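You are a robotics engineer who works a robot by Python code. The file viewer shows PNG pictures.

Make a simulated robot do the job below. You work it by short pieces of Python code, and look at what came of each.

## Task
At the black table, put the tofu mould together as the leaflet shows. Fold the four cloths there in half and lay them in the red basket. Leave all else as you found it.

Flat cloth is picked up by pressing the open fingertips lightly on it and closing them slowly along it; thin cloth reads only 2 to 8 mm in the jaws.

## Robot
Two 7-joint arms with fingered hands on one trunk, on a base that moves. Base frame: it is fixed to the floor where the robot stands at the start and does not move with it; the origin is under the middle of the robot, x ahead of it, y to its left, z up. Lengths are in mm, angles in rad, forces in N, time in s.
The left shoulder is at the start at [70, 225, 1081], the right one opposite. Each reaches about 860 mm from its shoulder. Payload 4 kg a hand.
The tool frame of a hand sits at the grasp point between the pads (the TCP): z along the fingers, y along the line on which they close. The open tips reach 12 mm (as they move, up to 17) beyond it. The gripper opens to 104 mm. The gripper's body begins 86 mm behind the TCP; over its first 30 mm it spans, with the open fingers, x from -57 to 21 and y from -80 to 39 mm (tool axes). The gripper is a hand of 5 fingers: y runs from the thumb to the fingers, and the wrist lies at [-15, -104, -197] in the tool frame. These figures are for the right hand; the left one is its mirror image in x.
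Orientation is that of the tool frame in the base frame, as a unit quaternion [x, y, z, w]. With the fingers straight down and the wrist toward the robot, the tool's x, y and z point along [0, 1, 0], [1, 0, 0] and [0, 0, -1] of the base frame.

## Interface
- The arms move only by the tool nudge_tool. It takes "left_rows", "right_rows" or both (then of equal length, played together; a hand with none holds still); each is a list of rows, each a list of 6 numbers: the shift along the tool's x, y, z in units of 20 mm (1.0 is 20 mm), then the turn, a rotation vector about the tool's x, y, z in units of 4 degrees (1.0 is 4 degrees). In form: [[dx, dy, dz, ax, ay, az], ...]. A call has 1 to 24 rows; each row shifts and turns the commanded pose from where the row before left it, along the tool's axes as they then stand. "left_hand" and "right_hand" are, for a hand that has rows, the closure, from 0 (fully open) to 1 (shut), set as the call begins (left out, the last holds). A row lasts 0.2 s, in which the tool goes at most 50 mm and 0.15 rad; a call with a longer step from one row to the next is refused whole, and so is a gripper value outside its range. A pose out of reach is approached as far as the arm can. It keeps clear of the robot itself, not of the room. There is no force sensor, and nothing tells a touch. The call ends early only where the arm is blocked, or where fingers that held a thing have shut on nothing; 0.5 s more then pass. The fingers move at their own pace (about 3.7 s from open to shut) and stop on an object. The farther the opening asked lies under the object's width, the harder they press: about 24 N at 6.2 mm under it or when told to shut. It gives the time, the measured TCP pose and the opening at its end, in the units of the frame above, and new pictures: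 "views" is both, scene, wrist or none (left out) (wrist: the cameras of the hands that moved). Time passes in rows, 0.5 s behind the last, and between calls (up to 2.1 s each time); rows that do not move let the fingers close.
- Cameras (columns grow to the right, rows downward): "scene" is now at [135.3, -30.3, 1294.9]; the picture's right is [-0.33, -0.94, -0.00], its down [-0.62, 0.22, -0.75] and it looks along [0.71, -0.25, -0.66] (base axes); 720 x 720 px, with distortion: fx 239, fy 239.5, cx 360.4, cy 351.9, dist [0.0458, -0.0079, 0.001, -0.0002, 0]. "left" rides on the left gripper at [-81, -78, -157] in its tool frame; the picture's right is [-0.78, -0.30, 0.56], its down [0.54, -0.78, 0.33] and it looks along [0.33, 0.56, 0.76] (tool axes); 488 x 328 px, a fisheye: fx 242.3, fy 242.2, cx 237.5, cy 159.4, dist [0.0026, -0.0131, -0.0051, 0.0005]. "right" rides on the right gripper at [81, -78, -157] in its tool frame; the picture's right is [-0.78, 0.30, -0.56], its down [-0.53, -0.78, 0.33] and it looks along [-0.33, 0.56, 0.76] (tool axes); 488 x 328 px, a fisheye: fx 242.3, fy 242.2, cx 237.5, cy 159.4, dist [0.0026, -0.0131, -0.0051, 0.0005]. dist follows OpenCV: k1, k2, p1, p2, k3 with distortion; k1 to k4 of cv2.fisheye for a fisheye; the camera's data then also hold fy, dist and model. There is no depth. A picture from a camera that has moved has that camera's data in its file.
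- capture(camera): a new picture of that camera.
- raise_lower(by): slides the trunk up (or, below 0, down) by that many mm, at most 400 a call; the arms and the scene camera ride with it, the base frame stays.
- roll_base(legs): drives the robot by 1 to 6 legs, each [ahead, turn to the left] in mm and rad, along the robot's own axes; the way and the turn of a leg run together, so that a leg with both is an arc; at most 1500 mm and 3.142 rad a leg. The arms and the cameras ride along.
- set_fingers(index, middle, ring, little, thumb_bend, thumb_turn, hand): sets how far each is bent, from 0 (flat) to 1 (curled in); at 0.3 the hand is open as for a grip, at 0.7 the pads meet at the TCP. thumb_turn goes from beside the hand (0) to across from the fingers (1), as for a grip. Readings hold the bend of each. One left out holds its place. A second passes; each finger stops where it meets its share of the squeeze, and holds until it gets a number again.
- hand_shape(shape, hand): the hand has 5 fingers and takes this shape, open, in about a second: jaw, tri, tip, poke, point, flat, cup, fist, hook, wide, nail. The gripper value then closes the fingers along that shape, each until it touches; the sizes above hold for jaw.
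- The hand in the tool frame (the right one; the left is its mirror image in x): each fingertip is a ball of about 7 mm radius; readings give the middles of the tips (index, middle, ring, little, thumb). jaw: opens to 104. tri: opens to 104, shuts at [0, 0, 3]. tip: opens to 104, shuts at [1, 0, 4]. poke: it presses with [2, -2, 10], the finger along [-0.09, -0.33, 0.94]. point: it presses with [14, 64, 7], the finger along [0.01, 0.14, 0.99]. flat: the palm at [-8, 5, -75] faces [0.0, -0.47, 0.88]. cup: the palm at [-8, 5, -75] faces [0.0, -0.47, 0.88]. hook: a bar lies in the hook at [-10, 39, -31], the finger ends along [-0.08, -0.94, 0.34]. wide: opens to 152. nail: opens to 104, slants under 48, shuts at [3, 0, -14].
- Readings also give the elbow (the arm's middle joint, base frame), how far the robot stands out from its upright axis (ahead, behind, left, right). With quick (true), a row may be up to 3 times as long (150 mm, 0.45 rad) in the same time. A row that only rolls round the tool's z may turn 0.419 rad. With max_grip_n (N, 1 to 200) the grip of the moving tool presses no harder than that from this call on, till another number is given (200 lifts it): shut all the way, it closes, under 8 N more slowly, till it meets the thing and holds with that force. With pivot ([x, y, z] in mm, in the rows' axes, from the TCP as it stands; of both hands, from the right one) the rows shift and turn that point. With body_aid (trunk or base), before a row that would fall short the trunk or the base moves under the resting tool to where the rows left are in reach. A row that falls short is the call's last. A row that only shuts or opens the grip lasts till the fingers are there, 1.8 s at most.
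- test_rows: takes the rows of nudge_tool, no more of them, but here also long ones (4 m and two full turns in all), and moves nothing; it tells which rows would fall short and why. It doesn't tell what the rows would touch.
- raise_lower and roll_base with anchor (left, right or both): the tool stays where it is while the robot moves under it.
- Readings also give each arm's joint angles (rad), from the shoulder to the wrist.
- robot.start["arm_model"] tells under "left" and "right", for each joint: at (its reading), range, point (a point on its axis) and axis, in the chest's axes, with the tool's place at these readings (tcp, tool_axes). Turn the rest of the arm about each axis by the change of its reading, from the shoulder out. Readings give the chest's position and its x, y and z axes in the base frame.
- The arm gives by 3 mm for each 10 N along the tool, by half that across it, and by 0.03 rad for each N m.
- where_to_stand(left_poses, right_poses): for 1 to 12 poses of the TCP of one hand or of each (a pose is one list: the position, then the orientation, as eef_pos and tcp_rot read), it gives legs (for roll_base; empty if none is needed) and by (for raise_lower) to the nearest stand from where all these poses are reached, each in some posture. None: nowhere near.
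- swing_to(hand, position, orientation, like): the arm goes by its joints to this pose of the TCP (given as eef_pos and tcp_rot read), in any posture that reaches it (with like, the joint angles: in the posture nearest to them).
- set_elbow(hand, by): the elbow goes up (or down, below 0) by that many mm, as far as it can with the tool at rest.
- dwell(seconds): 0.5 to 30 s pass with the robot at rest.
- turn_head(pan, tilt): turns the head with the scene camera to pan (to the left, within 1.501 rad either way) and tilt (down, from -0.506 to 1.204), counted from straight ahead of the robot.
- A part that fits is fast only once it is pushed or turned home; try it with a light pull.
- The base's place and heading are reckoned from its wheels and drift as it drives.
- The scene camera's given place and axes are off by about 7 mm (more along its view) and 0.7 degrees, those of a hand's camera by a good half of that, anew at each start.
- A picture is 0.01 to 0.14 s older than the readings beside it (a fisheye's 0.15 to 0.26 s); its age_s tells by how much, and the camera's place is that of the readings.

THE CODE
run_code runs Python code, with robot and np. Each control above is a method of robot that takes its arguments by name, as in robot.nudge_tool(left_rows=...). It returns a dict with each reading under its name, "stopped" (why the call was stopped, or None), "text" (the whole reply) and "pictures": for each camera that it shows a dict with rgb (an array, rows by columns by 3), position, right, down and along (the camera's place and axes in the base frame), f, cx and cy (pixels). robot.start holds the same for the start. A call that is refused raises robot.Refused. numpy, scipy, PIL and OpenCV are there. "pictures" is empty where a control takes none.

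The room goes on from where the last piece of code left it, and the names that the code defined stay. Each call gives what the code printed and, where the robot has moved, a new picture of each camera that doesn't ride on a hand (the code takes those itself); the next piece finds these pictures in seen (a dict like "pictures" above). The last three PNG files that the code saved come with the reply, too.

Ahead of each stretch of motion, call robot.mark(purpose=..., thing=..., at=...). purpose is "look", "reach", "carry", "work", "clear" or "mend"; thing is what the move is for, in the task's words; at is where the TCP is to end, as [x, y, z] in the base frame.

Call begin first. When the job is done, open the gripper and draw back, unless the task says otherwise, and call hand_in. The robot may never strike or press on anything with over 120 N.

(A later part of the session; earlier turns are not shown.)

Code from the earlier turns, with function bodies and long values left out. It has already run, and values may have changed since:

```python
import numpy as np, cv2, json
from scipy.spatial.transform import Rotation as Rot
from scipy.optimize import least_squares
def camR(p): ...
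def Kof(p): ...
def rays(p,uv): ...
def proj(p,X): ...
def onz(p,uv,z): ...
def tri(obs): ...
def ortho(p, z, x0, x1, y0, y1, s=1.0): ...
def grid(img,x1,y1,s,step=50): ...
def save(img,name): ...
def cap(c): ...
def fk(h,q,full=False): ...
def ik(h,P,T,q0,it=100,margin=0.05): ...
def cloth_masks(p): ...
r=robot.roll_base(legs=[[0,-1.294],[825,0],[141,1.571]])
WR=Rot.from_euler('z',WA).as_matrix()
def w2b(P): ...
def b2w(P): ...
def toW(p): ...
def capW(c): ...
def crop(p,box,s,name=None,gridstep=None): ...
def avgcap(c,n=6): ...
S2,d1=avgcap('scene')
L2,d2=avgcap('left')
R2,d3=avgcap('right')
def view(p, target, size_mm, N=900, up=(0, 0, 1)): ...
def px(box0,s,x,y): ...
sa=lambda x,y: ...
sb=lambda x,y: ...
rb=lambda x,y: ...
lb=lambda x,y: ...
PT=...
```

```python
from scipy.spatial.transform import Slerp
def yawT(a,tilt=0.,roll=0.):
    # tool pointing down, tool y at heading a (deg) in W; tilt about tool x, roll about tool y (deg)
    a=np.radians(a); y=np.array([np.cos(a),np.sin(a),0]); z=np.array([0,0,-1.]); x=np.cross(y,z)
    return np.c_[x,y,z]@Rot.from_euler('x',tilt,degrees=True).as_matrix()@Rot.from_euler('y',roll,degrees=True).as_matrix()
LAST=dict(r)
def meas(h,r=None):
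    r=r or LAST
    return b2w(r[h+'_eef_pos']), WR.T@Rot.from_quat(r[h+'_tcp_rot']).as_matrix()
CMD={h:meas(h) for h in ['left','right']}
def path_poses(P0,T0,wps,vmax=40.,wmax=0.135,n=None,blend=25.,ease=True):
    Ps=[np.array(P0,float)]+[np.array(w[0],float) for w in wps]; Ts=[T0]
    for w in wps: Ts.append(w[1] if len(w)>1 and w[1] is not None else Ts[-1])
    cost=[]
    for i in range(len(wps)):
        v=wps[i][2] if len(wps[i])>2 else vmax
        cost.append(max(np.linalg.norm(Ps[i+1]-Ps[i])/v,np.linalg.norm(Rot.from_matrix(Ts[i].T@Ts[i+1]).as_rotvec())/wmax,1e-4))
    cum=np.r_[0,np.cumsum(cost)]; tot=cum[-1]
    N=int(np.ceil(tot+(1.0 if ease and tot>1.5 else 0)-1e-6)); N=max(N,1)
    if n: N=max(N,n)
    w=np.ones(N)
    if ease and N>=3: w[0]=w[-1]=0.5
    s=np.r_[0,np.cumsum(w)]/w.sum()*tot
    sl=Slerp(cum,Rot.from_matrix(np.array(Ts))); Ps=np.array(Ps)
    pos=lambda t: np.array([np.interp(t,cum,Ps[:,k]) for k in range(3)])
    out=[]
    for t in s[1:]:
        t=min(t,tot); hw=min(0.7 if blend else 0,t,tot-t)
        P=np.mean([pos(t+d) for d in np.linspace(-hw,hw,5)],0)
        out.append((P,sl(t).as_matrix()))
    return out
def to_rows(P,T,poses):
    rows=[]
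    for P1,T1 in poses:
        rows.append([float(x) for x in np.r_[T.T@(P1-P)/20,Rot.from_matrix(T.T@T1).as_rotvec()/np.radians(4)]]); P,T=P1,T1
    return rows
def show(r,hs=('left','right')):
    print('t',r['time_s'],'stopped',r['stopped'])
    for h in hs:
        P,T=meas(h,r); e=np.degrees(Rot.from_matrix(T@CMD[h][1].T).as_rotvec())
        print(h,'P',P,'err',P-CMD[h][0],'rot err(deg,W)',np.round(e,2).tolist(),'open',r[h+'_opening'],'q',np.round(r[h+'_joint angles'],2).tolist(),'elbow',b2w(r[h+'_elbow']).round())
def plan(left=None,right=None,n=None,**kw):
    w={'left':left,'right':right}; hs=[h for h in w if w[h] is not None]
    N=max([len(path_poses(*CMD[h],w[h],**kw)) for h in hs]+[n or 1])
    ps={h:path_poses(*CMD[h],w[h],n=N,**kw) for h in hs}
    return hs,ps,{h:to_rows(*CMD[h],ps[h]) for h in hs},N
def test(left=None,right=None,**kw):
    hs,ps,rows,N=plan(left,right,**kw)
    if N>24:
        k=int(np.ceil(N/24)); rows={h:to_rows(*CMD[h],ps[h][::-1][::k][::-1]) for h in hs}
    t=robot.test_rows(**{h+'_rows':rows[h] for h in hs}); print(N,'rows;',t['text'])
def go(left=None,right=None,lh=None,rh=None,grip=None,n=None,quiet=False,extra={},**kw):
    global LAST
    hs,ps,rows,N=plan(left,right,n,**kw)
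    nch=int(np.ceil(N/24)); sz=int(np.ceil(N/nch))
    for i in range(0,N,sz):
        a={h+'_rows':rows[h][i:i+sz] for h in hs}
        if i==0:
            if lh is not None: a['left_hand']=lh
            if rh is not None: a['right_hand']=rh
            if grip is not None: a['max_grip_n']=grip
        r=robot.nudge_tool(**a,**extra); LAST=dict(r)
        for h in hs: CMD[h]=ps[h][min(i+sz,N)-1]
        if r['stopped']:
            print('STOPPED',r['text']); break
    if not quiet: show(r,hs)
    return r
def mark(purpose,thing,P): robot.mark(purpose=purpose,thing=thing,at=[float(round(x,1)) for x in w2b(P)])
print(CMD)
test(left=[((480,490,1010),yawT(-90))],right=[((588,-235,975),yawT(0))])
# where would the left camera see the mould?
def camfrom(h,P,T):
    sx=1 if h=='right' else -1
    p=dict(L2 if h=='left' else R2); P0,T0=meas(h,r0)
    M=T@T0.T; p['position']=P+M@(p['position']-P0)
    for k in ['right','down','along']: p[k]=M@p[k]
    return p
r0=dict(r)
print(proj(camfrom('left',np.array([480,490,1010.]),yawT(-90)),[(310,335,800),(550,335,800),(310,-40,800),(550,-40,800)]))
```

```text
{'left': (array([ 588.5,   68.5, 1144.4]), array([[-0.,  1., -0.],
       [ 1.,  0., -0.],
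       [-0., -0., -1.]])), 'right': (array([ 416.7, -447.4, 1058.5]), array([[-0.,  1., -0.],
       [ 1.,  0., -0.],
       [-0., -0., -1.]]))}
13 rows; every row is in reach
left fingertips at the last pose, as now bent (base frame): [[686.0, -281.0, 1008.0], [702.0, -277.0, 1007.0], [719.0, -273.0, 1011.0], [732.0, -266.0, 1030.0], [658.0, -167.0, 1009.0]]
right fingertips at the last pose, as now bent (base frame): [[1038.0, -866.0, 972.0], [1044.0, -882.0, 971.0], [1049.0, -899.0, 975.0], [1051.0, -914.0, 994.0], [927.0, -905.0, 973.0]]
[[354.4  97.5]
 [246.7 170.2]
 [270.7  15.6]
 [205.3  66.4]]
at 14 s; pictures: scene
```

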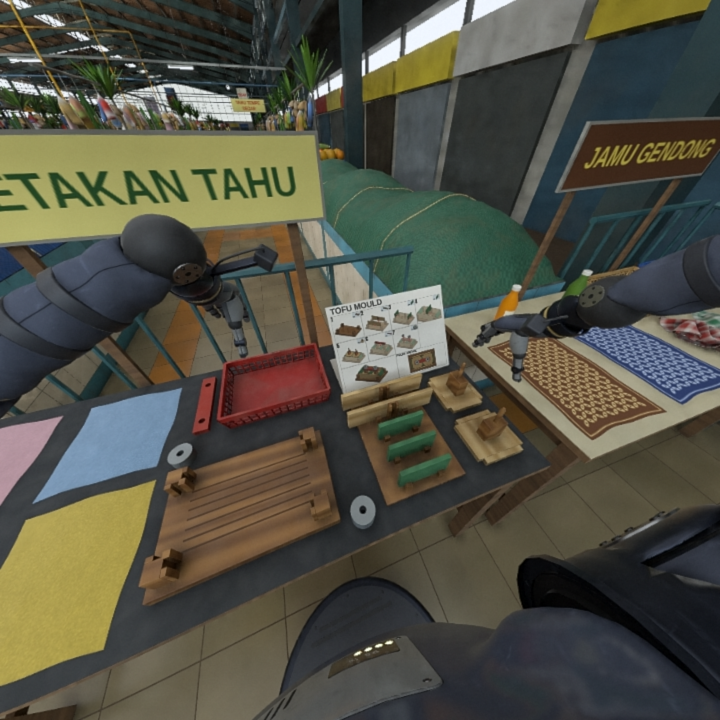

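```python
VIEWS={'S2':('scene',S2,None),'L2':('left',L2,meas('left')),'R2':('right',R2,meas('right'))}
def snap(name,c,n=4):
    p,_=avgcap(c,n); VIEWS[name]=(c,p,meas(c) if c!='scene' else None); globals()[name]=p; return p
mark("reach","long side of the tofu mould",(588,-235,975))
r=go(left=[((480,490,1010),yawT(-90))],right=[((588,-235,975),yawT(0))],rh=0.55)
print(r['right_fingertips'])
snap('L3','left');snap('R3','right');snap('S3','scene')
crop(L3,(0,0,488,328),3,'a.png',20);crop(R3,(0,0,488,328),3,'b.png',20)
```

```text
t 17.2 stopped None
left P [ 479.8  490.9 1010.4] err [-0.2  0.9  0.4] rot err(deg,W) [0.02, 0.11, 0.11] open 103.8 q [1.1, 1.22, -0.94, 1.14, 2.0, -1.74, -1.63] elbow [ 192.  531. 1182.]
right P [ 588.2 -234.8  974.6] err [ 0.2  0.2 -0.4] rot err(deg,W) [0.02, 0.16, 0.14] open 47.0 q [-0.93, 2.56, 0.45, 1.85, 1.03, -0.52, 1.59] elbow [ 309. -397. 1383.]
[[6.1, 29.9, 4.2], [-10.9, 29.7, 2.5], [-27.0, 32.0, -0.2], [-42.1, 33.8, -12.2], [0.1, -32.2, 2.7]]
at 17 s; pictures: scene, a.png, b.png
```

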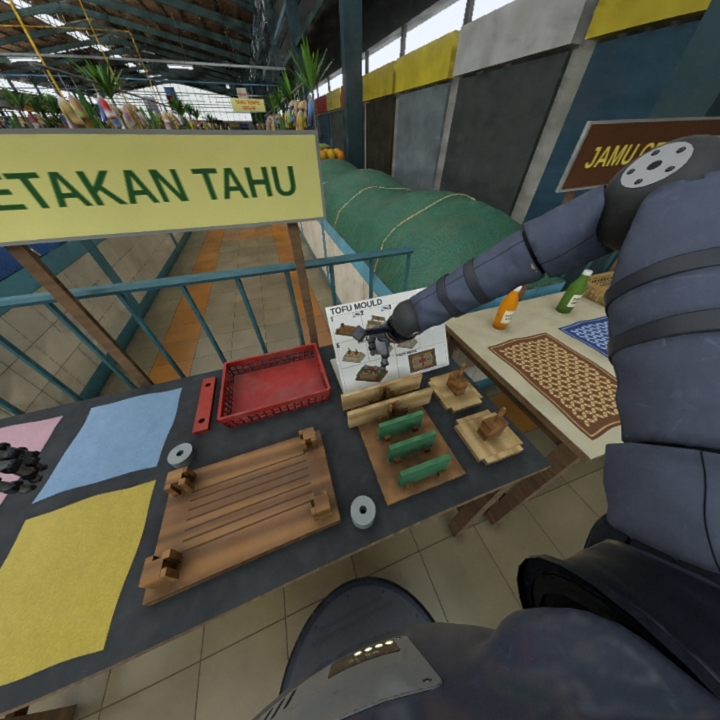

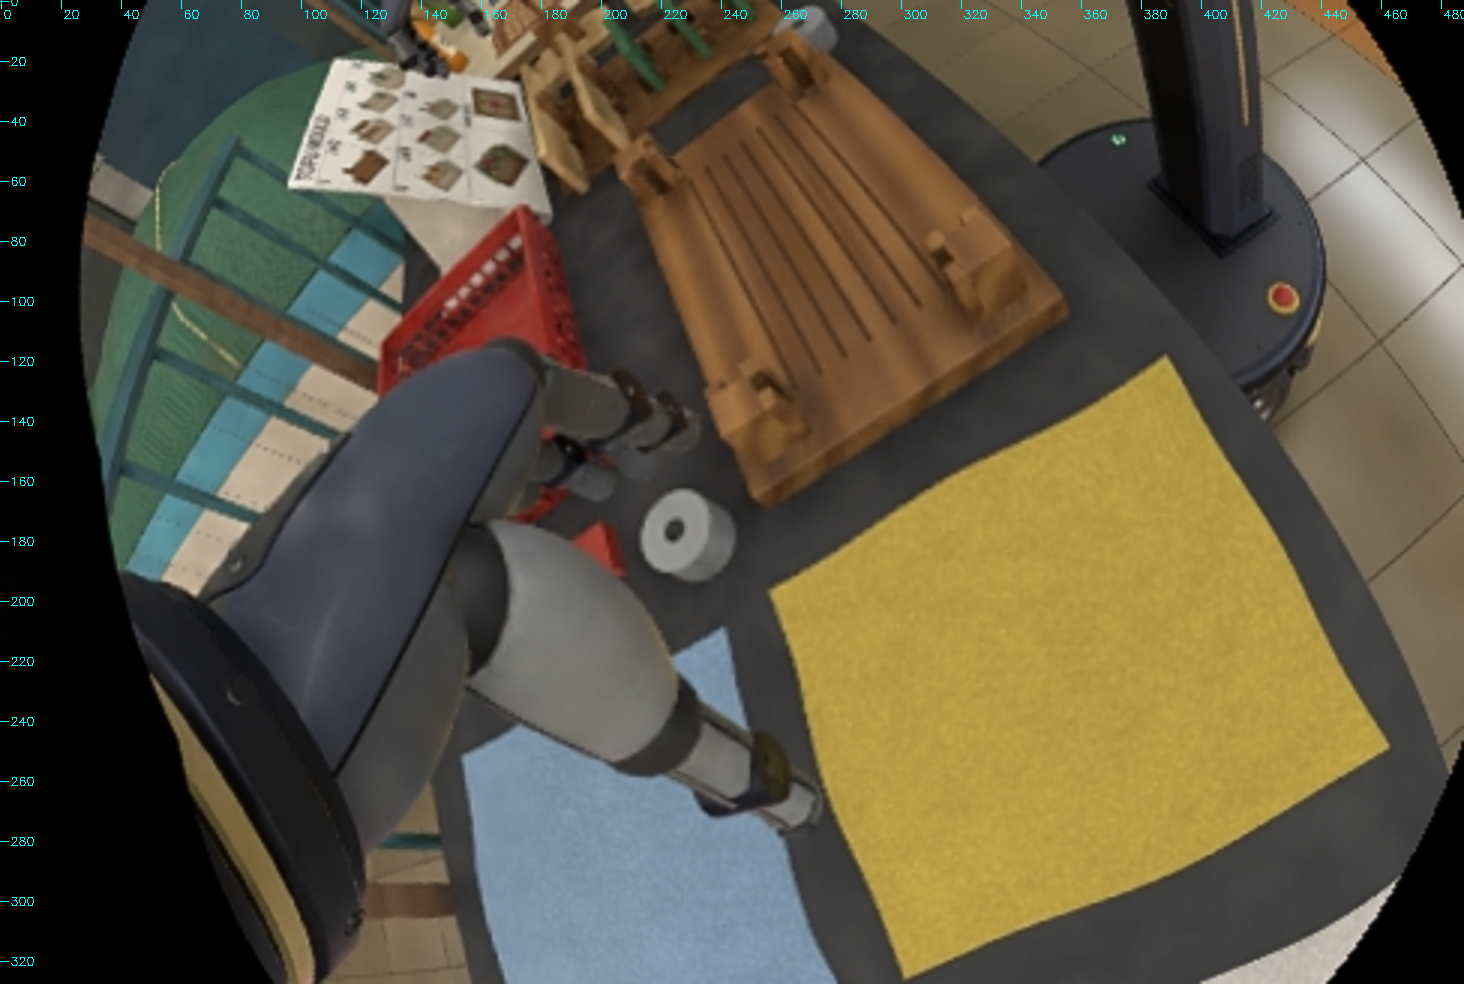

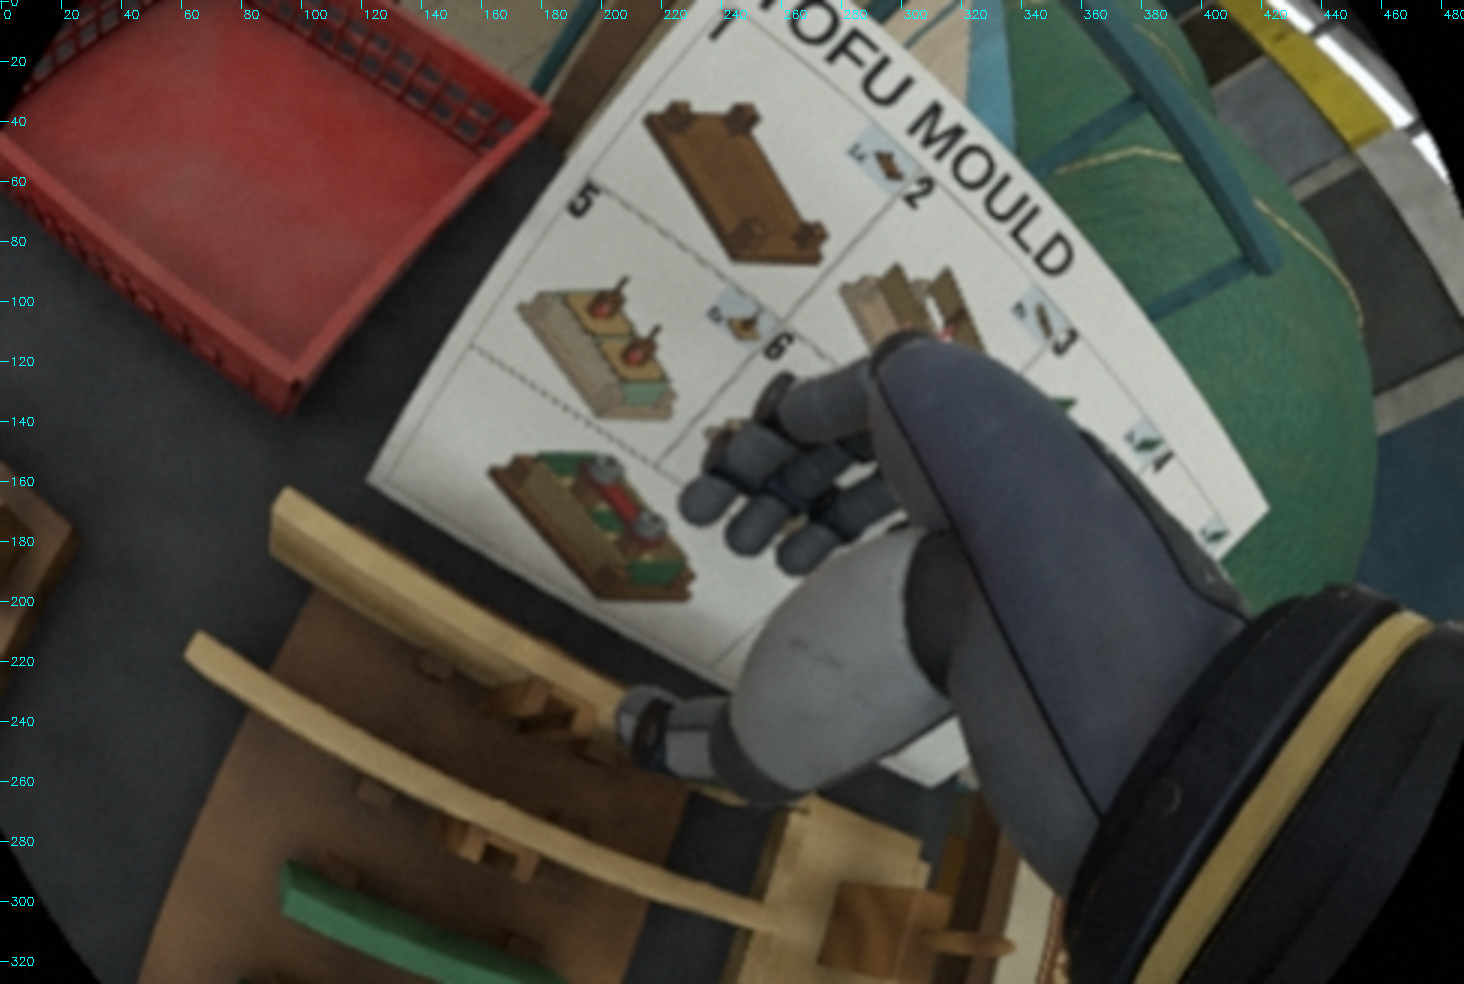

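```python
c3=lambda x,y: px((0,0),3,x,y)
PT['base FR']+= [(R3,c3(80,533))]
PT['post FL outer']+=[(L3,c3(724,440))]
PT['ringL hole']+=[(L3,c3(674,530))]
PT['long far TL']+=[(R3,c3(289,487))]
PT['long near TL']+=[(R3,c3(199,631))]
PT['leaflet BL']+=[(R3,c3(366,481)),(L3,c3(552,219))]
PT['leaflet BR']+=[(R3,c3(933,787))]
PT['g1 TL']+=[(R3,c3(287,859))]
PT['lidF pin']+=[(R3,c3(1003,946))]
PT['lidF c2']+=[(R3,c3(815,794))]
sl=lambda x,y: px((320,275),9,x,y)
PT['leaflet TL']=[(S2,sl(45,298)),(L2,px((0,0),2,677,57)),(L3,c3(288,186))]
PT['leaflet TR']=[(S2,sl(1087,85)),(R2,px((0,0),2,657,778-656)),(R3,c3(1271,509)),(L3,c3(336,58))]
PT['yellow FR']=[(S2,sa(158,388)),(L2,lb(114,954)),(L3,c3(768,592))]
PT['blue NR']=[(S2,sa(163,306)),(L2,lb(81,893)),(L3,c3(725,627))]
PT['yellow NR']=[(S2,(104,649.5)),(L3,c3(1166,354))]
PT['base NL']=[(S2,sa(73,1137)),(L3,c3(1063,289))]
PT['base FL']=[(L2,lb(181,971)),(L3,c3(752,488))]
for i,(a,b,c) in enumerate([((358,520),(310,1093),(822,374)),((348,576),(326,1130),(846,357)),((340,634),None,(872,342)),((329,696),None,(897,326)),((317,761),None,(921,307))]):
    PT['lineL%d'%i]=[(S2,sa(*a)),(L3,c3(*c))]+([(L2,lb(*b))] if b else [])
for i,(a,b,c) in enumerate([((1060,270),(890,869),(706,165)),((1068,314),(906,911),(723,153)),((1076,359),(924,954),(740,140)),((1083,406),(940,995),(757,127)),((1091,456),(955,1036),(775,113))]):
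    PT['lineR%d'%i]=[(S2,sa(*a)),(L3,c3(*c)),(L2,lb(*b))]
camof={id(v[1]):v[0] for v in VIEWS.values()}
CAL={'scene':np.zeros(6),'left':np.zeros(6),'right':np.zeros(6)}
def corr(p,d):
    R=camR(p); R2_=R@Rot.from_rotvec(d[3:]/1000).as_matrix(); q=dict(p)
    q['position']=p['position']+R@d[:3]; q['right'],q['down'],q['along']=R2_.T; return q
def V(name): c,p,_=VIEWS[name]; return corr(p,CAL[c])
names=list(PT); X0=np.array([tri(PT[k])[0] for k in names])
cams=['scene','left','right']
def res(x):
    cal={c:x[6*i:6*i+6] for i,c in enumerate(cams)}; zt=x[18]; X=x[19:].reshape(-1,3)
    cv={id(v[1]):corr(v[1],cal[v[0]]) for v in VIEWS.values()}
    out=[]
    for k,P in zip(names,X):
        for p,uv in PT[k]: out+=list((proj(cv[id(p)],P)[0]-uv)/0.5)
    for c in cams:
        s=(4,7) if c=='scene' else (2.5,4.5)
        out+=list(cal[c][:3]/s[0])+list(cal[c][3:]/s[1])
    Z=dict(zip(names,X[:,2]))
    out+=[(Z[k]-zt-2)/1. for k in ['yellow FR','blue NR','yellow NR']]+[(Z[k]-zt-1)/2. for k in ['leaflet BL','leaflet BR']]
    for grp in [['base FR','base NL','base FL']+[k for k in names if k.startswith('line')],['long far TL','long near TL','long far TR','long near TR'],['g1 TR','g1 TL','g2 TR','g3 TR'],['ringL hole','ringR hole'],['lidN c1','lidN c2','lidN c3','lidN c4','lidN c5','lidF c1','lidF c2'],['lidN pin','lidF pin']]:
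        zz=np.array([Z[k] for k in grp]); out+=list((zz-zz.mean())/0.5)
    return np.array(out)
sol=least_squares(res,np.r_[np.zeros(18),783,X0.ravel()],loss='soft_l1')
x=sol.x
for i,c in enumerate(cams): CAL[c]=x[6*i:6*i+6].copy(); print(c,CAL[c])
print('zt',x[18]); cov=np.linalg.inv(sol.jac.T@sol.jac); print(np.sqrt(np.diag(cov))[:19])
for k,P in zip(names,x[19:].reshape(-1,3)): print(k,P,[np.round(proj(corr(p,CAL[camof[id(p)]]),P)[0]-uv,1).tolist() for p,uv in PT[k]])
```

```text
scene [ -3.8   1.9   3.3 -10.7  -5.4  12.1]
left [-0.2  4.  -6.  -4.1  0.5 -3.3]
right [ 4.9  0.7  1.7 -6.9 -1.5  1.3]
zt 779.4080090320384
[3.3 2.9 2.6 3.6 3.5 2.3 1.8 2.  2.7 2.4 2.4 2.7 2.4 1.7 2.3 4.4 3.1 2.1 3. ]
base FR [534.4 -32.  804.7] [[0.6, -0.6], [1.1, -0.4], [-0.4, 0.4], [-1.9, -1.0]]
post FR outer [519.4 -15.  852.6] [[-0.3, 0.1], [0.2, -0.1]]
post FL outer [524.3 324.3 850.9] [[0.3, 0.2], [-0.2, 0.2], [-0.2, 0.1]]
ringL hole [595.7 330.8 811. ] [[-0.0, 0.2], [0.0, -0.2], [0.0, -0.0]]
ringR hole [303.6 -80.9 810.9] [[0.1, -0.1], [-0.0, 0.2]]
bar far hole [840.6 292.2 803.9] [[-0.2, -0.1], [0.2, -0.0]]
long far TL [ 594.  -116.8  858.7] [[0.0, -0.1], [-0.3, 0.1], [-0.1, 0.2], [0.1, 0.1]]
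long near TL [ 528.8 -115.5  858.5] [[0.2, -0.6], [0.1, -0.2], [-0.4, 0.0], [-0.1, -0.0]]
long far TR [ 589.5 -391.   858.6] [[-0.3, -0.8], [-0.1, 0.3]]
long near TR [ 525.8 -390.5  858.6] [[-0.6, -0.8], [-0.1, 0.4]]
long near BL [ 517.9 -116.9  785.1] [[0.5, 0.5], [-0.1, 0.3], [0.4, -0.5]]
long near BR [ 514.8 -389.4  791.2] [[-0.2, -0.3], [-0.0, 0.2]]
g1 TR [ 462.9 -319.2  853.6] [[-0.5, 0.4], [0.2, 0.1]]
g1 TL [ 467.4 -181.7  853.3] [[-1.5, -0.1], [0.2, -1.7], [0.0, 3.8]]
g2 TR [ 397.3 -318.5  853.6] [[-1.0, 0.2], [0.2, 0.2]]
g3 TR [ 331.8 -318.7  853.5] [[-0.1, 0.1], [0.1, -0.0]]
rack NR [ 296.1 -361.2  785.5] [[0.5, 0.2], [-0.0, -0.4]]
lidN c1 [ 430.2 -546.7  791.4] [[0.0, 0.1], [0.0, -0.1]]
lidN c2 [ 309.4 -559.4  791.3] [[0.3, -0.0], [-0.1, -0.2]]
lidN c3 [ 416.7 -415.   791.2] [[0.8, -1.4], [-0.4, -0.1]]
lidN c4 [ 431.6 -429.1  791.3] [[-0.1, -0.2], [-0.1, 0.1]]
lidN c5 [ 295.2 -545.9  791.4] [[0.3, 0.4], [0.1, -0.6]]
lidN pin [ 362.1 -484.6  915.4] [[0.2, 0.5], [0.1, -0.2]]
lidF pin [ 532.8 -496.9  915.3] [[0.1, 0.2], [-0.6, 0.1], [1.4, -0.3]]
lidF c1 [ 473.8 -564.7  791.4] [[-0.1, 0.2], [0.1, -0.0]]
lidF c2 [ 605.7 -445.   791.4] [[-0.4, -0.5], [0.1, 0.3], [-0.1, 0.0]]
leaflet BL [ 643.1 -136.6  780.7] [[-0.1, 2.8], [-0.2, 0.2], [0.5, -0.3], [0.2, -0.6]]
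leaflet BR [ 647.3 -559.7  782.5] [[-0.3, 0.5], [0.7, 0.1], [-0.3, -0.1]]
leaflet TL [ 791.4 -136.  1043.8] [[0.4, 0.2], [-0.2, 0.0], [-0.1, -0.1]]
leaflet TR [ 796.  -555.6 1046.3] [[-0.3, -0.1], [-0.2, 0.3], [0.2, 0.1], [-0.9, 0.1]]
yellow FR [561.2 389.5 781.2] [[-0.2, -0.1], [-0.1, -0.3], [0.1, -0.2]]
blue NR [598.5 396.1 781.7] [[-0.2, 0.4], [0.6, -0.3], [-0.1, 0.1]]
yellow NR [277.6 398.1 780.8] [[-0.2, -0.2], [0.2, -0.3]]
base NL [309.7 339.2 805.2] [[0.4, 0.3], [-0.1, 0.8]]
base FL [537.2 333.4 805. ] [[0.9, 0.4], [-0.2, 0.4]]
lineL0 [462.4 289.7 804.9] [[0.1, -0.1], [0.1, 0.1], [-0.0, 0.1]]
lineL1 [443.  289.4 804.9] [[0.3, -0.2], [0.3, -0.0], [-0.5, 0.1]]
lineL2 [424.  290.1 804.7] [[-0.3, -0.1], [-0.1, -0.3]]
lineL3 [404.9 290.6 804.7] [[-0.4, -0.2], [-0.0, -0.4]]
lineL4 [385.3 290.1 804.9] [[-0.0, -0.2], [0.2, -0.1]]
lineR0 [459.8  19.6 804.9] [[0.2, 0.2], [-0.1, 0.2], [-0.1, 0.0]]
lineR1 [440.8  20.1 804.8] [[-0.0, -0.0], [-0.1, 0.0], [0.1, 0.1]]
lineR2 [421.3  20.1 804.9] [[0.0, 0.0], [-0.0, -0.0], [-0.0, -0.0]]
lineR3 [402.2  20.3 804.9] [[0.1, 0.0], [0.0, 0.1], [-0.1, 0.0]]
lineR4 [382.6  20.6 804.9] [[0.2, 0.1], [-0.1, 0.5], [0.0, 0.1]]
at 17 s; pictures: none, as the robot has not moved
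```

```python
def tile(names,z,regions,s,half=35,step=10):
    rows=[]
    for nme in names:
        row=[]
        for (cx,cy) in regions:
            im=ortho(V(nme),z,cx-half,cx+half,cy-half,cy+half,s)
            im=np.clip((im.astype(float)/255)**0.8*330,0,255).astype(np.uint8)
            row.append(grid(im,cx+half,cy+half,s,step))
        rows.append(np.hstack(row))
    return np.vstack(rows)
save(tile(['S2','L2','L3'],851,[(505,305),(500,5),(345,305),(342,5)],5.5),'a.png')
```

```text
at 17 s; pictures: a.png
```

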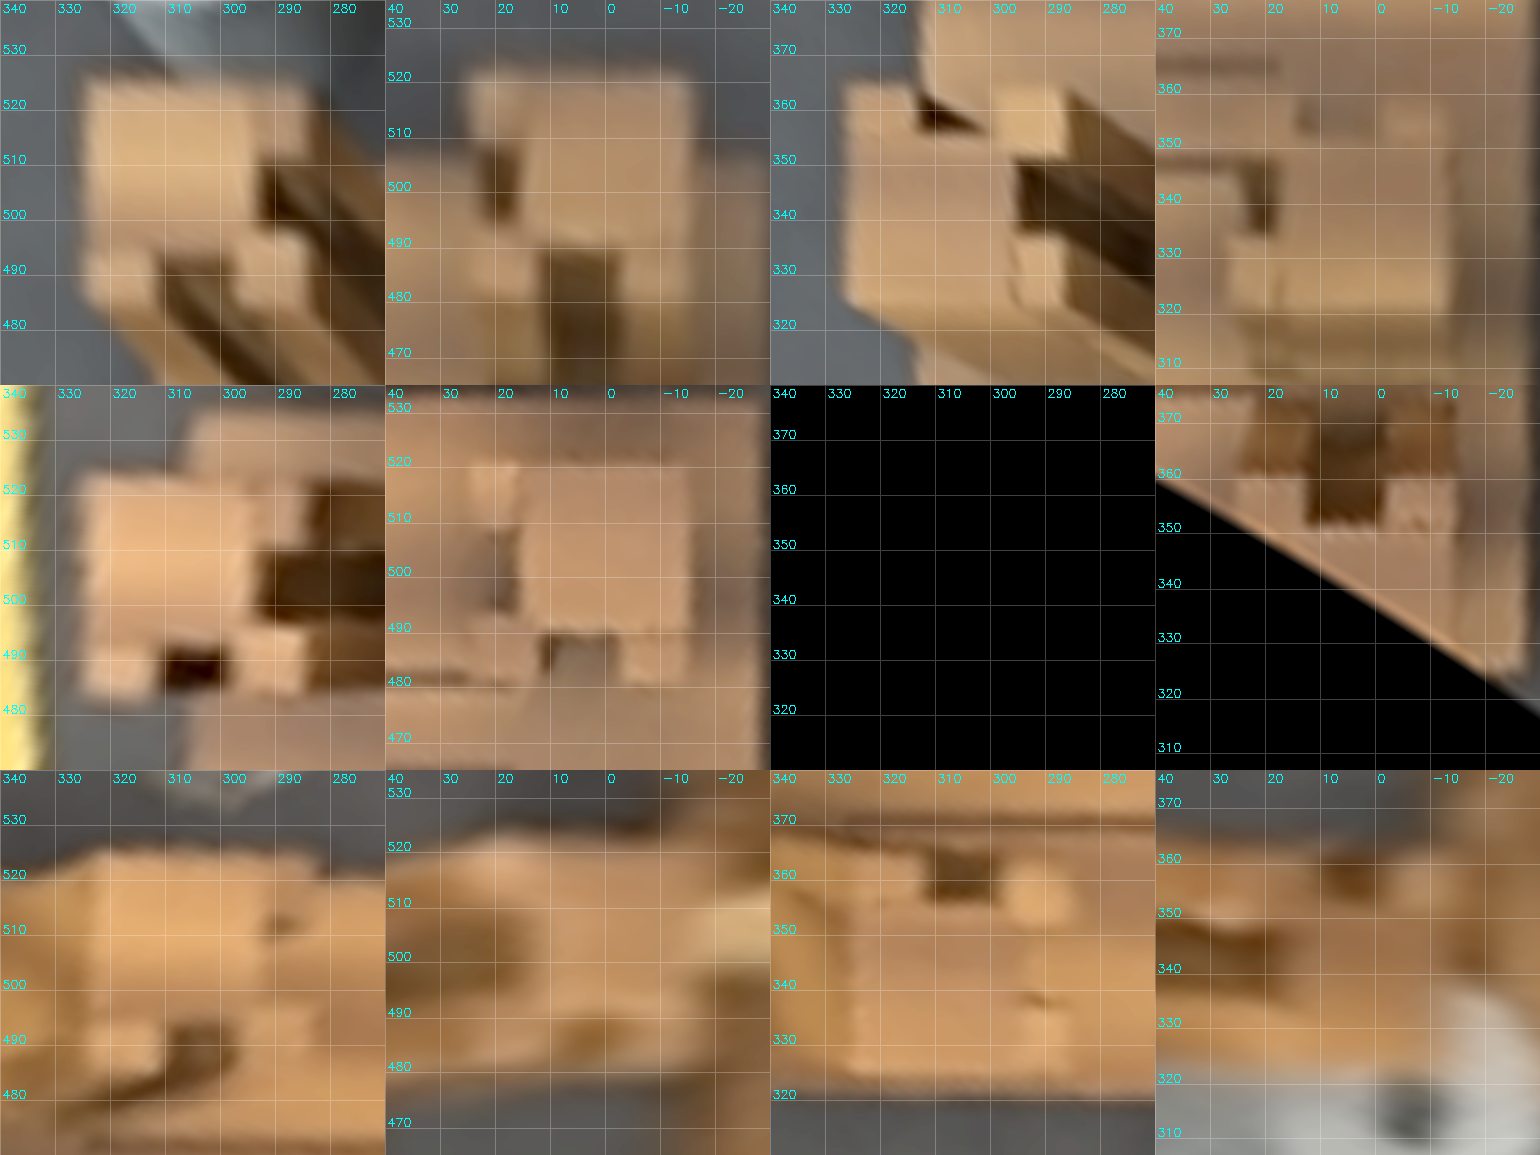

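```python
src=r'''
import scipy.ndimage as ndi
PAR={}; PRI={}
def par(n,v,s): PAR[n]=float(v); PRI[n]=(float(v),float(s))
def par6(n,v,s):
    for k,a,b in zip('xyzabc',v,s): par(n+'.'+k,a,b)
def g6(p,n): return np.array([p[n+'.'+k] for k in 'xyzabc'])
def rv(v): return cv2.Rodrigues(np.array(v,float))[0]
def sh_base(p):
    B=[((-p['bLx'],-p['bLy'],-p['bH']),(p['bLx'],p['bLy'],0))]
    a0,ae,a3,b0,be,b3,h=[p[k] for k in ['a0','ae','a3','b0','be','b3','pH']]
    a1,a2=p['am']-p['sw']/2,p['am']+p['sw']/2; b1,b2=p['bm']-p['sw']/2,p['bm']+p['sw']/2
    for sx in (1,-1):
        for sy in (1,-1):
            for (u0,u1,v0,v1) in [(ae,a3,be,b3),(a0,a1,b0,b1),(a2,a3,b0,be),(a0,ae,b2,b3)]:
                xs=sorted([sx*u0,sx*u1]); ys=sorted([sy*v0,sy*v1]); B.append(((xs[0],ys[0],0),(xs[1],ys[1],h)))
    return B
def sh_long(p):   # origin: middle of the top edge; ribs on -x
    t,L,H=p['pt']/2,p['LL']/2,p['PH']
    B=[((-t,-L,-H),(t,L,0))]
    for s in (1,-1):
        ys=sorted([s*p['rw0'],s*p['rw1']]); B.append(((-t-p['rd'],ys[0],-H),(-t,ys[1],-p['rtop'])))
    return B
def sh_green(p): return [((-p['pt']/2,-p['GL']/2,-p['GH']),(p['pt']/2,p['GL']/2,0))]
def sh_rack(p): return [((-p['kLx'],-p['kLy'],-p['kH']),(p['kLx'],p['kLy'],0))]
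def sh_lid(p):    # origin: middle of the plate's top; handle long along y
    t=p['lt']; X,Y,nx,ny=p['lX'],p['lY'],p['lnx'],p['lny']
    return [((-X,-Y+ny,-t),(X,Y-ny,0)),((-X+nx,-Y,-t),(X-nx,Y,0)),((-p['hX'],-p['hY'],0),(p['hX'],p['hY'],p['hH']))]
def sh_bar(p): return [((-p['rX'],-p['rY'],-p['rH']),(p['rX'],p['rY'],0))]
SH={'base':sh_base,'long':sh_long,'green':sh_green,'rack':sh_rack,'lid':sh_lid,'bar':sh_bar}
INST={}   # name -> (shape, R0, frame)
def inst(n,shape,P,R0=None,s=(5,5,5,10,10,30),frame=None):
    INST[n]=(shape,np.eye(3) if R0 is None else np.array(R0),frame); par6(n,list(P)+[0,0,0],s)
def Rz(a): return rv([0,0,np.radians(a)])
VW={}; MOM={}
def toolpose(p,h,m):
    P,T=MOM[(h,m)]; d=g6(p,'n_%s_%s'%(h,m)); return P+d[:3],rv(d[3:]/1000)@T
def pose(p,n,v=None):
    sh,R0,fr=INST[n]; d=g6(p,n); R=rv(d[3:]/1000)@R0; t=d[:3]
    if fr in('left','right'):
        P,T=toolpose(p,fr,v[fr]); return T@R,P+T@t
    if fr is not None:
        R1,t1=pose(p,fr,v); return R1@R,t1+R1@t
    return R,t
def vcam(p,name):
    v=VW[name]; q=corr(v['pic'],g6(p,'cal_'+v['cam']))
    if v['cam']=='scene': return corr(q,g6(p,'n_'+name))
    h=v['cam']; P,T=MOM[(h,v[h])]; d=g6(p,'n_%s_%s'%(h,v[h])); M=rv(d[3:]/1000)
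    q['position']=P+d[:3]+M@(q['position']-P)
    for k in('right','down','along'): q[k]=M@q[k]
    return q
def addview(name,cam,pic,state,lm,rm,mask=None):
    VW[name]=dict(cam=cam,pic=pic,state=list(state),left=lm,right=rm,mask=mask)
    if cam=='scene': par6('n_'+name,[0]*6,[.4]*3+[.8]*3)
def addmom(h,m,P,T):
    MOM[(h,m)]=(P,T); par6('n_%s_%s'%(h,m),[0]*6,[.5]*3+[1.3]*3)
def world(p,name):
    v=VW[name]; out=[]
    for n in v['state']:
        R,t=pose(p,n,v); out.append((n,R,t,np.array(SH[INST[n][0]](p),float)))
    return out
def inside(Wd,X,e=0.):
    m=np.zeros(len(X),bool)
    for n,R,t,B in Wd:
        L=(X-t)@R; m|=np.any(np.all((L[:,None]>B[None,:,0]-e)&(L[:,None]<B[None,:,1]+e),2),1)
    return m
def blocked(Wd,C,X):
    m=np.zeros(len(X),bool)
    for n,R,t,B in Wd:
        o=(C-t)@R; d=(X-C)@R; d=np.where(np.abs(d)<1e-9,1e-9,d)
        t0=(B[None,:,0]+.05-o)/d[:,None]; t1=(B[None,:,1]-.05-o)/d[:,None]
        tn=np.minimum(t0,t1).max(2); tf=np.maximum(t0,t1).min(2)
        m|=np.any((tn<tf)&(tn<1-1e-3)&(tf>0),1)
    return m
def samples(p,name,step=2.5):
    Wd=world(p,name); c=vcam(p,name); S=[]
    for i,(n,R,t,B) in enumerate(Wd):
        for j,(lo,hi) in enumerate(B):
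            for ax in range(3):
                o=[k for k in range(3) if k!=ax]; Ln=hi[ax]-lo[ax]
                D=np.linalg.norm(R@(lo+hi)/2+t-c['position']); N=max(1,int(Ln/(step*D/240)))
                for s0 in(0,1):
                    for s1 in(0,1):
                        f=np.zeros((N,3)); f[:,ax]=(np.arange(N)+.5)/N; f[:,o[0]]=s0; f[:,o[1]]=s1
                        X=(lo+f*(hi-lo))@R.T+t
                        S.append(np.c_[np.full(N,i),np.full(N,j),f,X,np.tile(np.r_[R[:,ax],R[:,o[0]]*(2*s0-1),R[:,o[1]]*(2*s1-1)],(N,1)),np.full(N,len(S))])
    S=np.vstack(S); X=S[:,5:8]; n0=S[:,11:14]; n1=S[:,14:17]
    ok=~inside(Wd,X+.3*n0-.15*n1)&~inside(Wd,X+.3*n1-.15*n0)&~blocked(Wd,c['position'],X)
    S=S[ok]; X=S[:,5:8]; uv=proj(c,X); H,W_=c['rgb'].shape[:2]
    ok=(uv[:,0]>5)&(uv[:,0]<W_-6)&(uv[:,1]>5)&(uv[:,1]<H-6)&((X-c['position'])@c['along']>20)
    if c['model']=='fisheye': ok&=np.hypot(uv[:,0]-c['cx'],uv[:,1]-c['cy'])<252
    S=S[ok]; uv=uv[ok]; m=VW[name]['mask']
    if m is not None:
        ok=m[uv[:,1].round().astype(int),uv[:,0].round().astype(int)]==0; S=S[ok]; uv=uv[ok]
    tg=proj(c,S[:,5:8]+S[:,8:11])-uv; tg/=np.linalg.norm(tg,axis=1)[:,None]+1e-12
    return S,uv,tg
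def match(p,name,rng=2.5,thr=5.,only=None):
    S,uv,tg=samples(p,name); nr=np.c_[-tg[:,1],tg[:,0]]
    img=VW[name]['pic']['rgb'].astype(np.float32)
    ts=np.arange(-rng-1,rng+1.01,.25); pr=0
    for a in(-1,0,1):
        G=(uv[:,None]+ts[None,:,None]*nr[:,None]+a*tg[:,None]).astype(np.float32)
        pr=pr+np.stack([ndi.map_coordinates(img[...,k],[G[...,1],G[...,0]],order=3,mode='nearest') for k in range(3)],-1)/3
    g=np.linalg.norm(pr[:,4:]-pr[:,:-4],axis=2); tt=ts[2:-2]
    pk=(g[:,1:-1]>=g[:,:-2])&(g[:,1:-1]>g[:,2:])
    sc=np.where(pk,g[:,1:-1]*np.exp(-.5*(tt[1:-1]/(rng*.7))**2),0); k=sc.argmax(1)+1; I=np.arange(len(S))
    gm=g[I,k]; off=tt[k]+.25*.5*(g[I,k-1]-g[I,k+1])/np.minimum(g[I,k-1]-2*gm+g[I,k+1],-1e-6)
    ok=(sc.max(1)>0)&(gm>thr)
    from scipy.spatial import cKDTree
    tr=cKDTree(uv); w=np.minimum(1,gm/20.)
    for a,b in tr.query_pairs(3.2):
        if S[a,17]!=S[b,17]:
            par_=abs(tg[a]@tg[b])>.9
            if par_ and abs((uv[a]-uv[b])@nr[a])<.15 and np.linalg.norm(np.cross(S[a,5:8]-S[b,5:8],S[a,8:11]))<.3: continue
            d=np.linalg.norm(uv[a]-uv[b])
            if par_ or d<1.8: w[a]=min(w[a],.25); w[b]=min(w[b],.25)
    if only is not None: ok&=np.array([VW[name]['state'][int(i)] in only for i in S[:,0]])
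    cnt=np.bincount(S[ok,17].astype(int),minlength=int(S[:,17].max())+1); w=w/np.sqrt(np.maximum(1,cnt[S[:,17].astype(int)]/6))
    return S[ok],(uv+off[:,None]*nr)[ok],nr[ok],w[ok]
def eres(p,name,M):
    S,q,nr,w=M; Wd=world(p,name); X=np.zeros((len(S),3))
    for i,(n,R,t,B) in enumerate(Wd):
        m=S[:,0]==i
        if m.any():
            b=B[S[m,1].astype(int)]; X[m]=(b[:,0]+S[m,2:5]*(b[:,1]-b[:,0]))@R.T+t
    return ((proj(vcam(p,name),X)-q)*nr).sum(1)
class Rec(dict):
    def __getitem__(s,k): s.used.add(k); return dict.__getitem__(s,k)
EXTRA=[]
def fit(views,free=None,rngs=(3,2.5,2,1.5,1.5),only=None,verbose=True):
    global COV
    for rng in rngs:
        terms=[]
        for n in views:
            M=match(PAR,n,rng,only=only)
            if len(M[0]): terms.append(((lambda p,n=n,M=M: eres(p,n,M)),M[3]/.5,.15*rng+.1,n))
        terms+=[(f,1.,3.,'x') for f in EXTRA]
        used=[]
        for f,_,_,_ in terms:
            rc=Rec(PAR); rc.used=set(); f(rc); used.append([k for k in rc.used if PRI[k][1]>0 and(free is None or any(k==a or k.startswith(a+'.') or (a.endswith('*') and k.startswith(a[:-1])) for a in free))])
        ks=sorted(set(sum(used,[]))); ix={k:i for i,k in enumerate(ks)}; Js=[]
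        for (f,w,c,_),u in zip(terms,used):
            e=f(PAR); J=np.zeros((len(e),len(ks)))
            for k in u:
                q=dict(PAR); q[k]+=.02; J[:,ix[k]]=(f(q)-e)/.02
            Js.append((e,J))
        sg=np.array([PRI[k][1] for k in ks]); e0=np.array([PAR[k]-PRI[k][0] for k in ks]); dx=np.zeros(len(ks))
        for it in range(8):
            A=np.diag(1/sg**2); b=e0/sg**2
            for (f,w,c,_),(e,J) in zip(terms,Js):
                W2=w**2/(1+((e+J@dx)/c)**2); A=A+J.T@(J*W2[:,None]); b=b+J.T@(W2*e)
            dx=-np.linalg.solve(A,b)
        for k in ks: PAR[k]+=dx[ix[k]]
    COV=dict(zip(ks,np.sqrt(np.diag(np.linalg.inv(A)))))
    if verbose: print({n:(len(w),round(float(np.median(np.abs(f(PAR)))),2)) for f,w,c,n in terms if n!='x'})
def overlay(name,box,s,gain=1.,gs=20):
    im=crop(VW[name]['pic'],box,s,None,gs)
    if gain!=1: im=np.clip(im.astype(float)*gain,0,255).astype(np.uint8)
    S,uv,tg=samples(PAR,name,step=6/s)
    for u in uv: cv2.circle(im,(int((u[0]+.5-box[0])*s*16),int((u[1]+.5-box[1])*s*16)),12,(0,255,255),-1,cv2.LINE_AA,4)
    return im
def rep(*ns):
    for n in ns:
        if n in PAR: print('%s=%.2f(%.2f)'%(n,PAR[n],COV.get(n,0)),end=' ')
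        else: print('\n',n,g6(PAR,n),'+-',np.array([COV.get(n+'.'+k,0) for k in 'xyzabc']),end=' ')
    print()
'''
open('mfit.py','w').write(src); exec(src)
for c in cams:
    s=(4,7) if c=='scene' else (3,4.5)
    par6('cal_'+c,[0]*6,[s[0]]*3+[s[1]]*3)
    for k,v in zip('xyzabc',CAL[c]): PAR['cal_%s.%s'%(c,k)]=v
for n,v,s in [('bLx',114,3),('bLy',185,3),('bH',24,3),('a0',60.5,2),('ae',69.5,2),('a3',100,2),('b0',130,2),('be',139,2),('b3',169.5,2),('pH',46,3),('am',80.5,2),('bm',150,2),('sw',14,1),
  ('pt',12,1),('LL',275.5,3),('PH',71,3),('rw0',7,1),('rw1',14,2),('rd',10,2),('rtop',8,4),('GL',137,3),('GH',66,3),('kLx',165,10),('kLy',111,5),('kH',6,2),
  ('lt',12,2),('lX',69,3),('lY',70,3),('lnx',13,3),('lny',13,3),('hX',17,4),('hY',26,5),('hH',70,10),('rX',112,5),('rY',21,3),('rH',22,5),('zt',780,5)]: par(n,v,s)
fl=(5,5,5,.7,.7,30)
inst('base','base',(422.7,155.5,804.8),Rz(-0.6),fl)
inst('LF','long',(586,-254,858.6),Rz(-0.7),(5,5,5,2,30,30)); inst('LN','long',(521,-253,858.6),Rz(-0.7),(5,5,5,2,30,30))
for i,xx in enumerate([457.5,392.3,327]): inst('G%d'%(i+1),'green',(xx,-250.5,853.5),Rz(-0.7),(5,5,5,2,30,30))
inst('rack','rack',(461,-252,786),Rz(-0.7),fl)
inst('lidN','lid',(363,-487,791.4),Rz(-0.7),fl); inst('lidF','lid',(533,-497,791.4),Rz(89.3),fl)
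inst('bar','bar',(765,292,803),Rz(-0.7),fl)
STATE=['base','LF','LN','G1','G2','G3','rack','lidN','lidF','bar']
def polymask(polys,shape=(328,488),dil=5):
    m=np.zeros(shape,np.uint8)
    for q in polys: cv2.fillPoly(m,[np.array(q,np.int32)],1)
    return cv2.dilate(m,np.ones((dil,dil),np.uint8))
mL=polymask([[(0,200),(66,192),(110,143),(168,112),(210,122),(234,138),(222,160),(198,172),(226,215),(274,262),(270,280),(210,258),(155,238),(115,290),(110,328),(0,328)]])
mR=polymask([[(488,210),(415,200),(370,150),(303,109),(260,121),(236,140),(262,160),(290,172),(250,200),(236,240),(192,266),(198,287),(265,267),(318,242),(355,298),(356,328),(488,328)]])
mR2=polymask([[(488,210),(415,200),(370,150),(303,109),(255,124),(225,166),(258,194),(243,230),(204,230),(208,256),(255,270),(318,242),(355,298),(356,328),(488,328)]])
for h,m,nm in [('left','2','L2'),('right','2','R2'),('left','3','L3'),('right','3','R3')]: addmom(h,m,*VIEWS[nm][2])
addview('S2','scene',S2,STATE,'2','2'); addview('L2','left',L2,STATE,'2','2',mL); addview('R2','right',R2,STATE,'2','2',mR)
addview('L3','left',L3,STATE,'3','3',mL); addview('R3','right',R3,STATE,'3','3',mR2)
save(overlay('S2',(130,365,540,615),3.8),'a.png'); save(overlay('R2',(0,30,250,320),4),'b.png')
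```

```text
at 17 s; pictures: a.png, b.png
```

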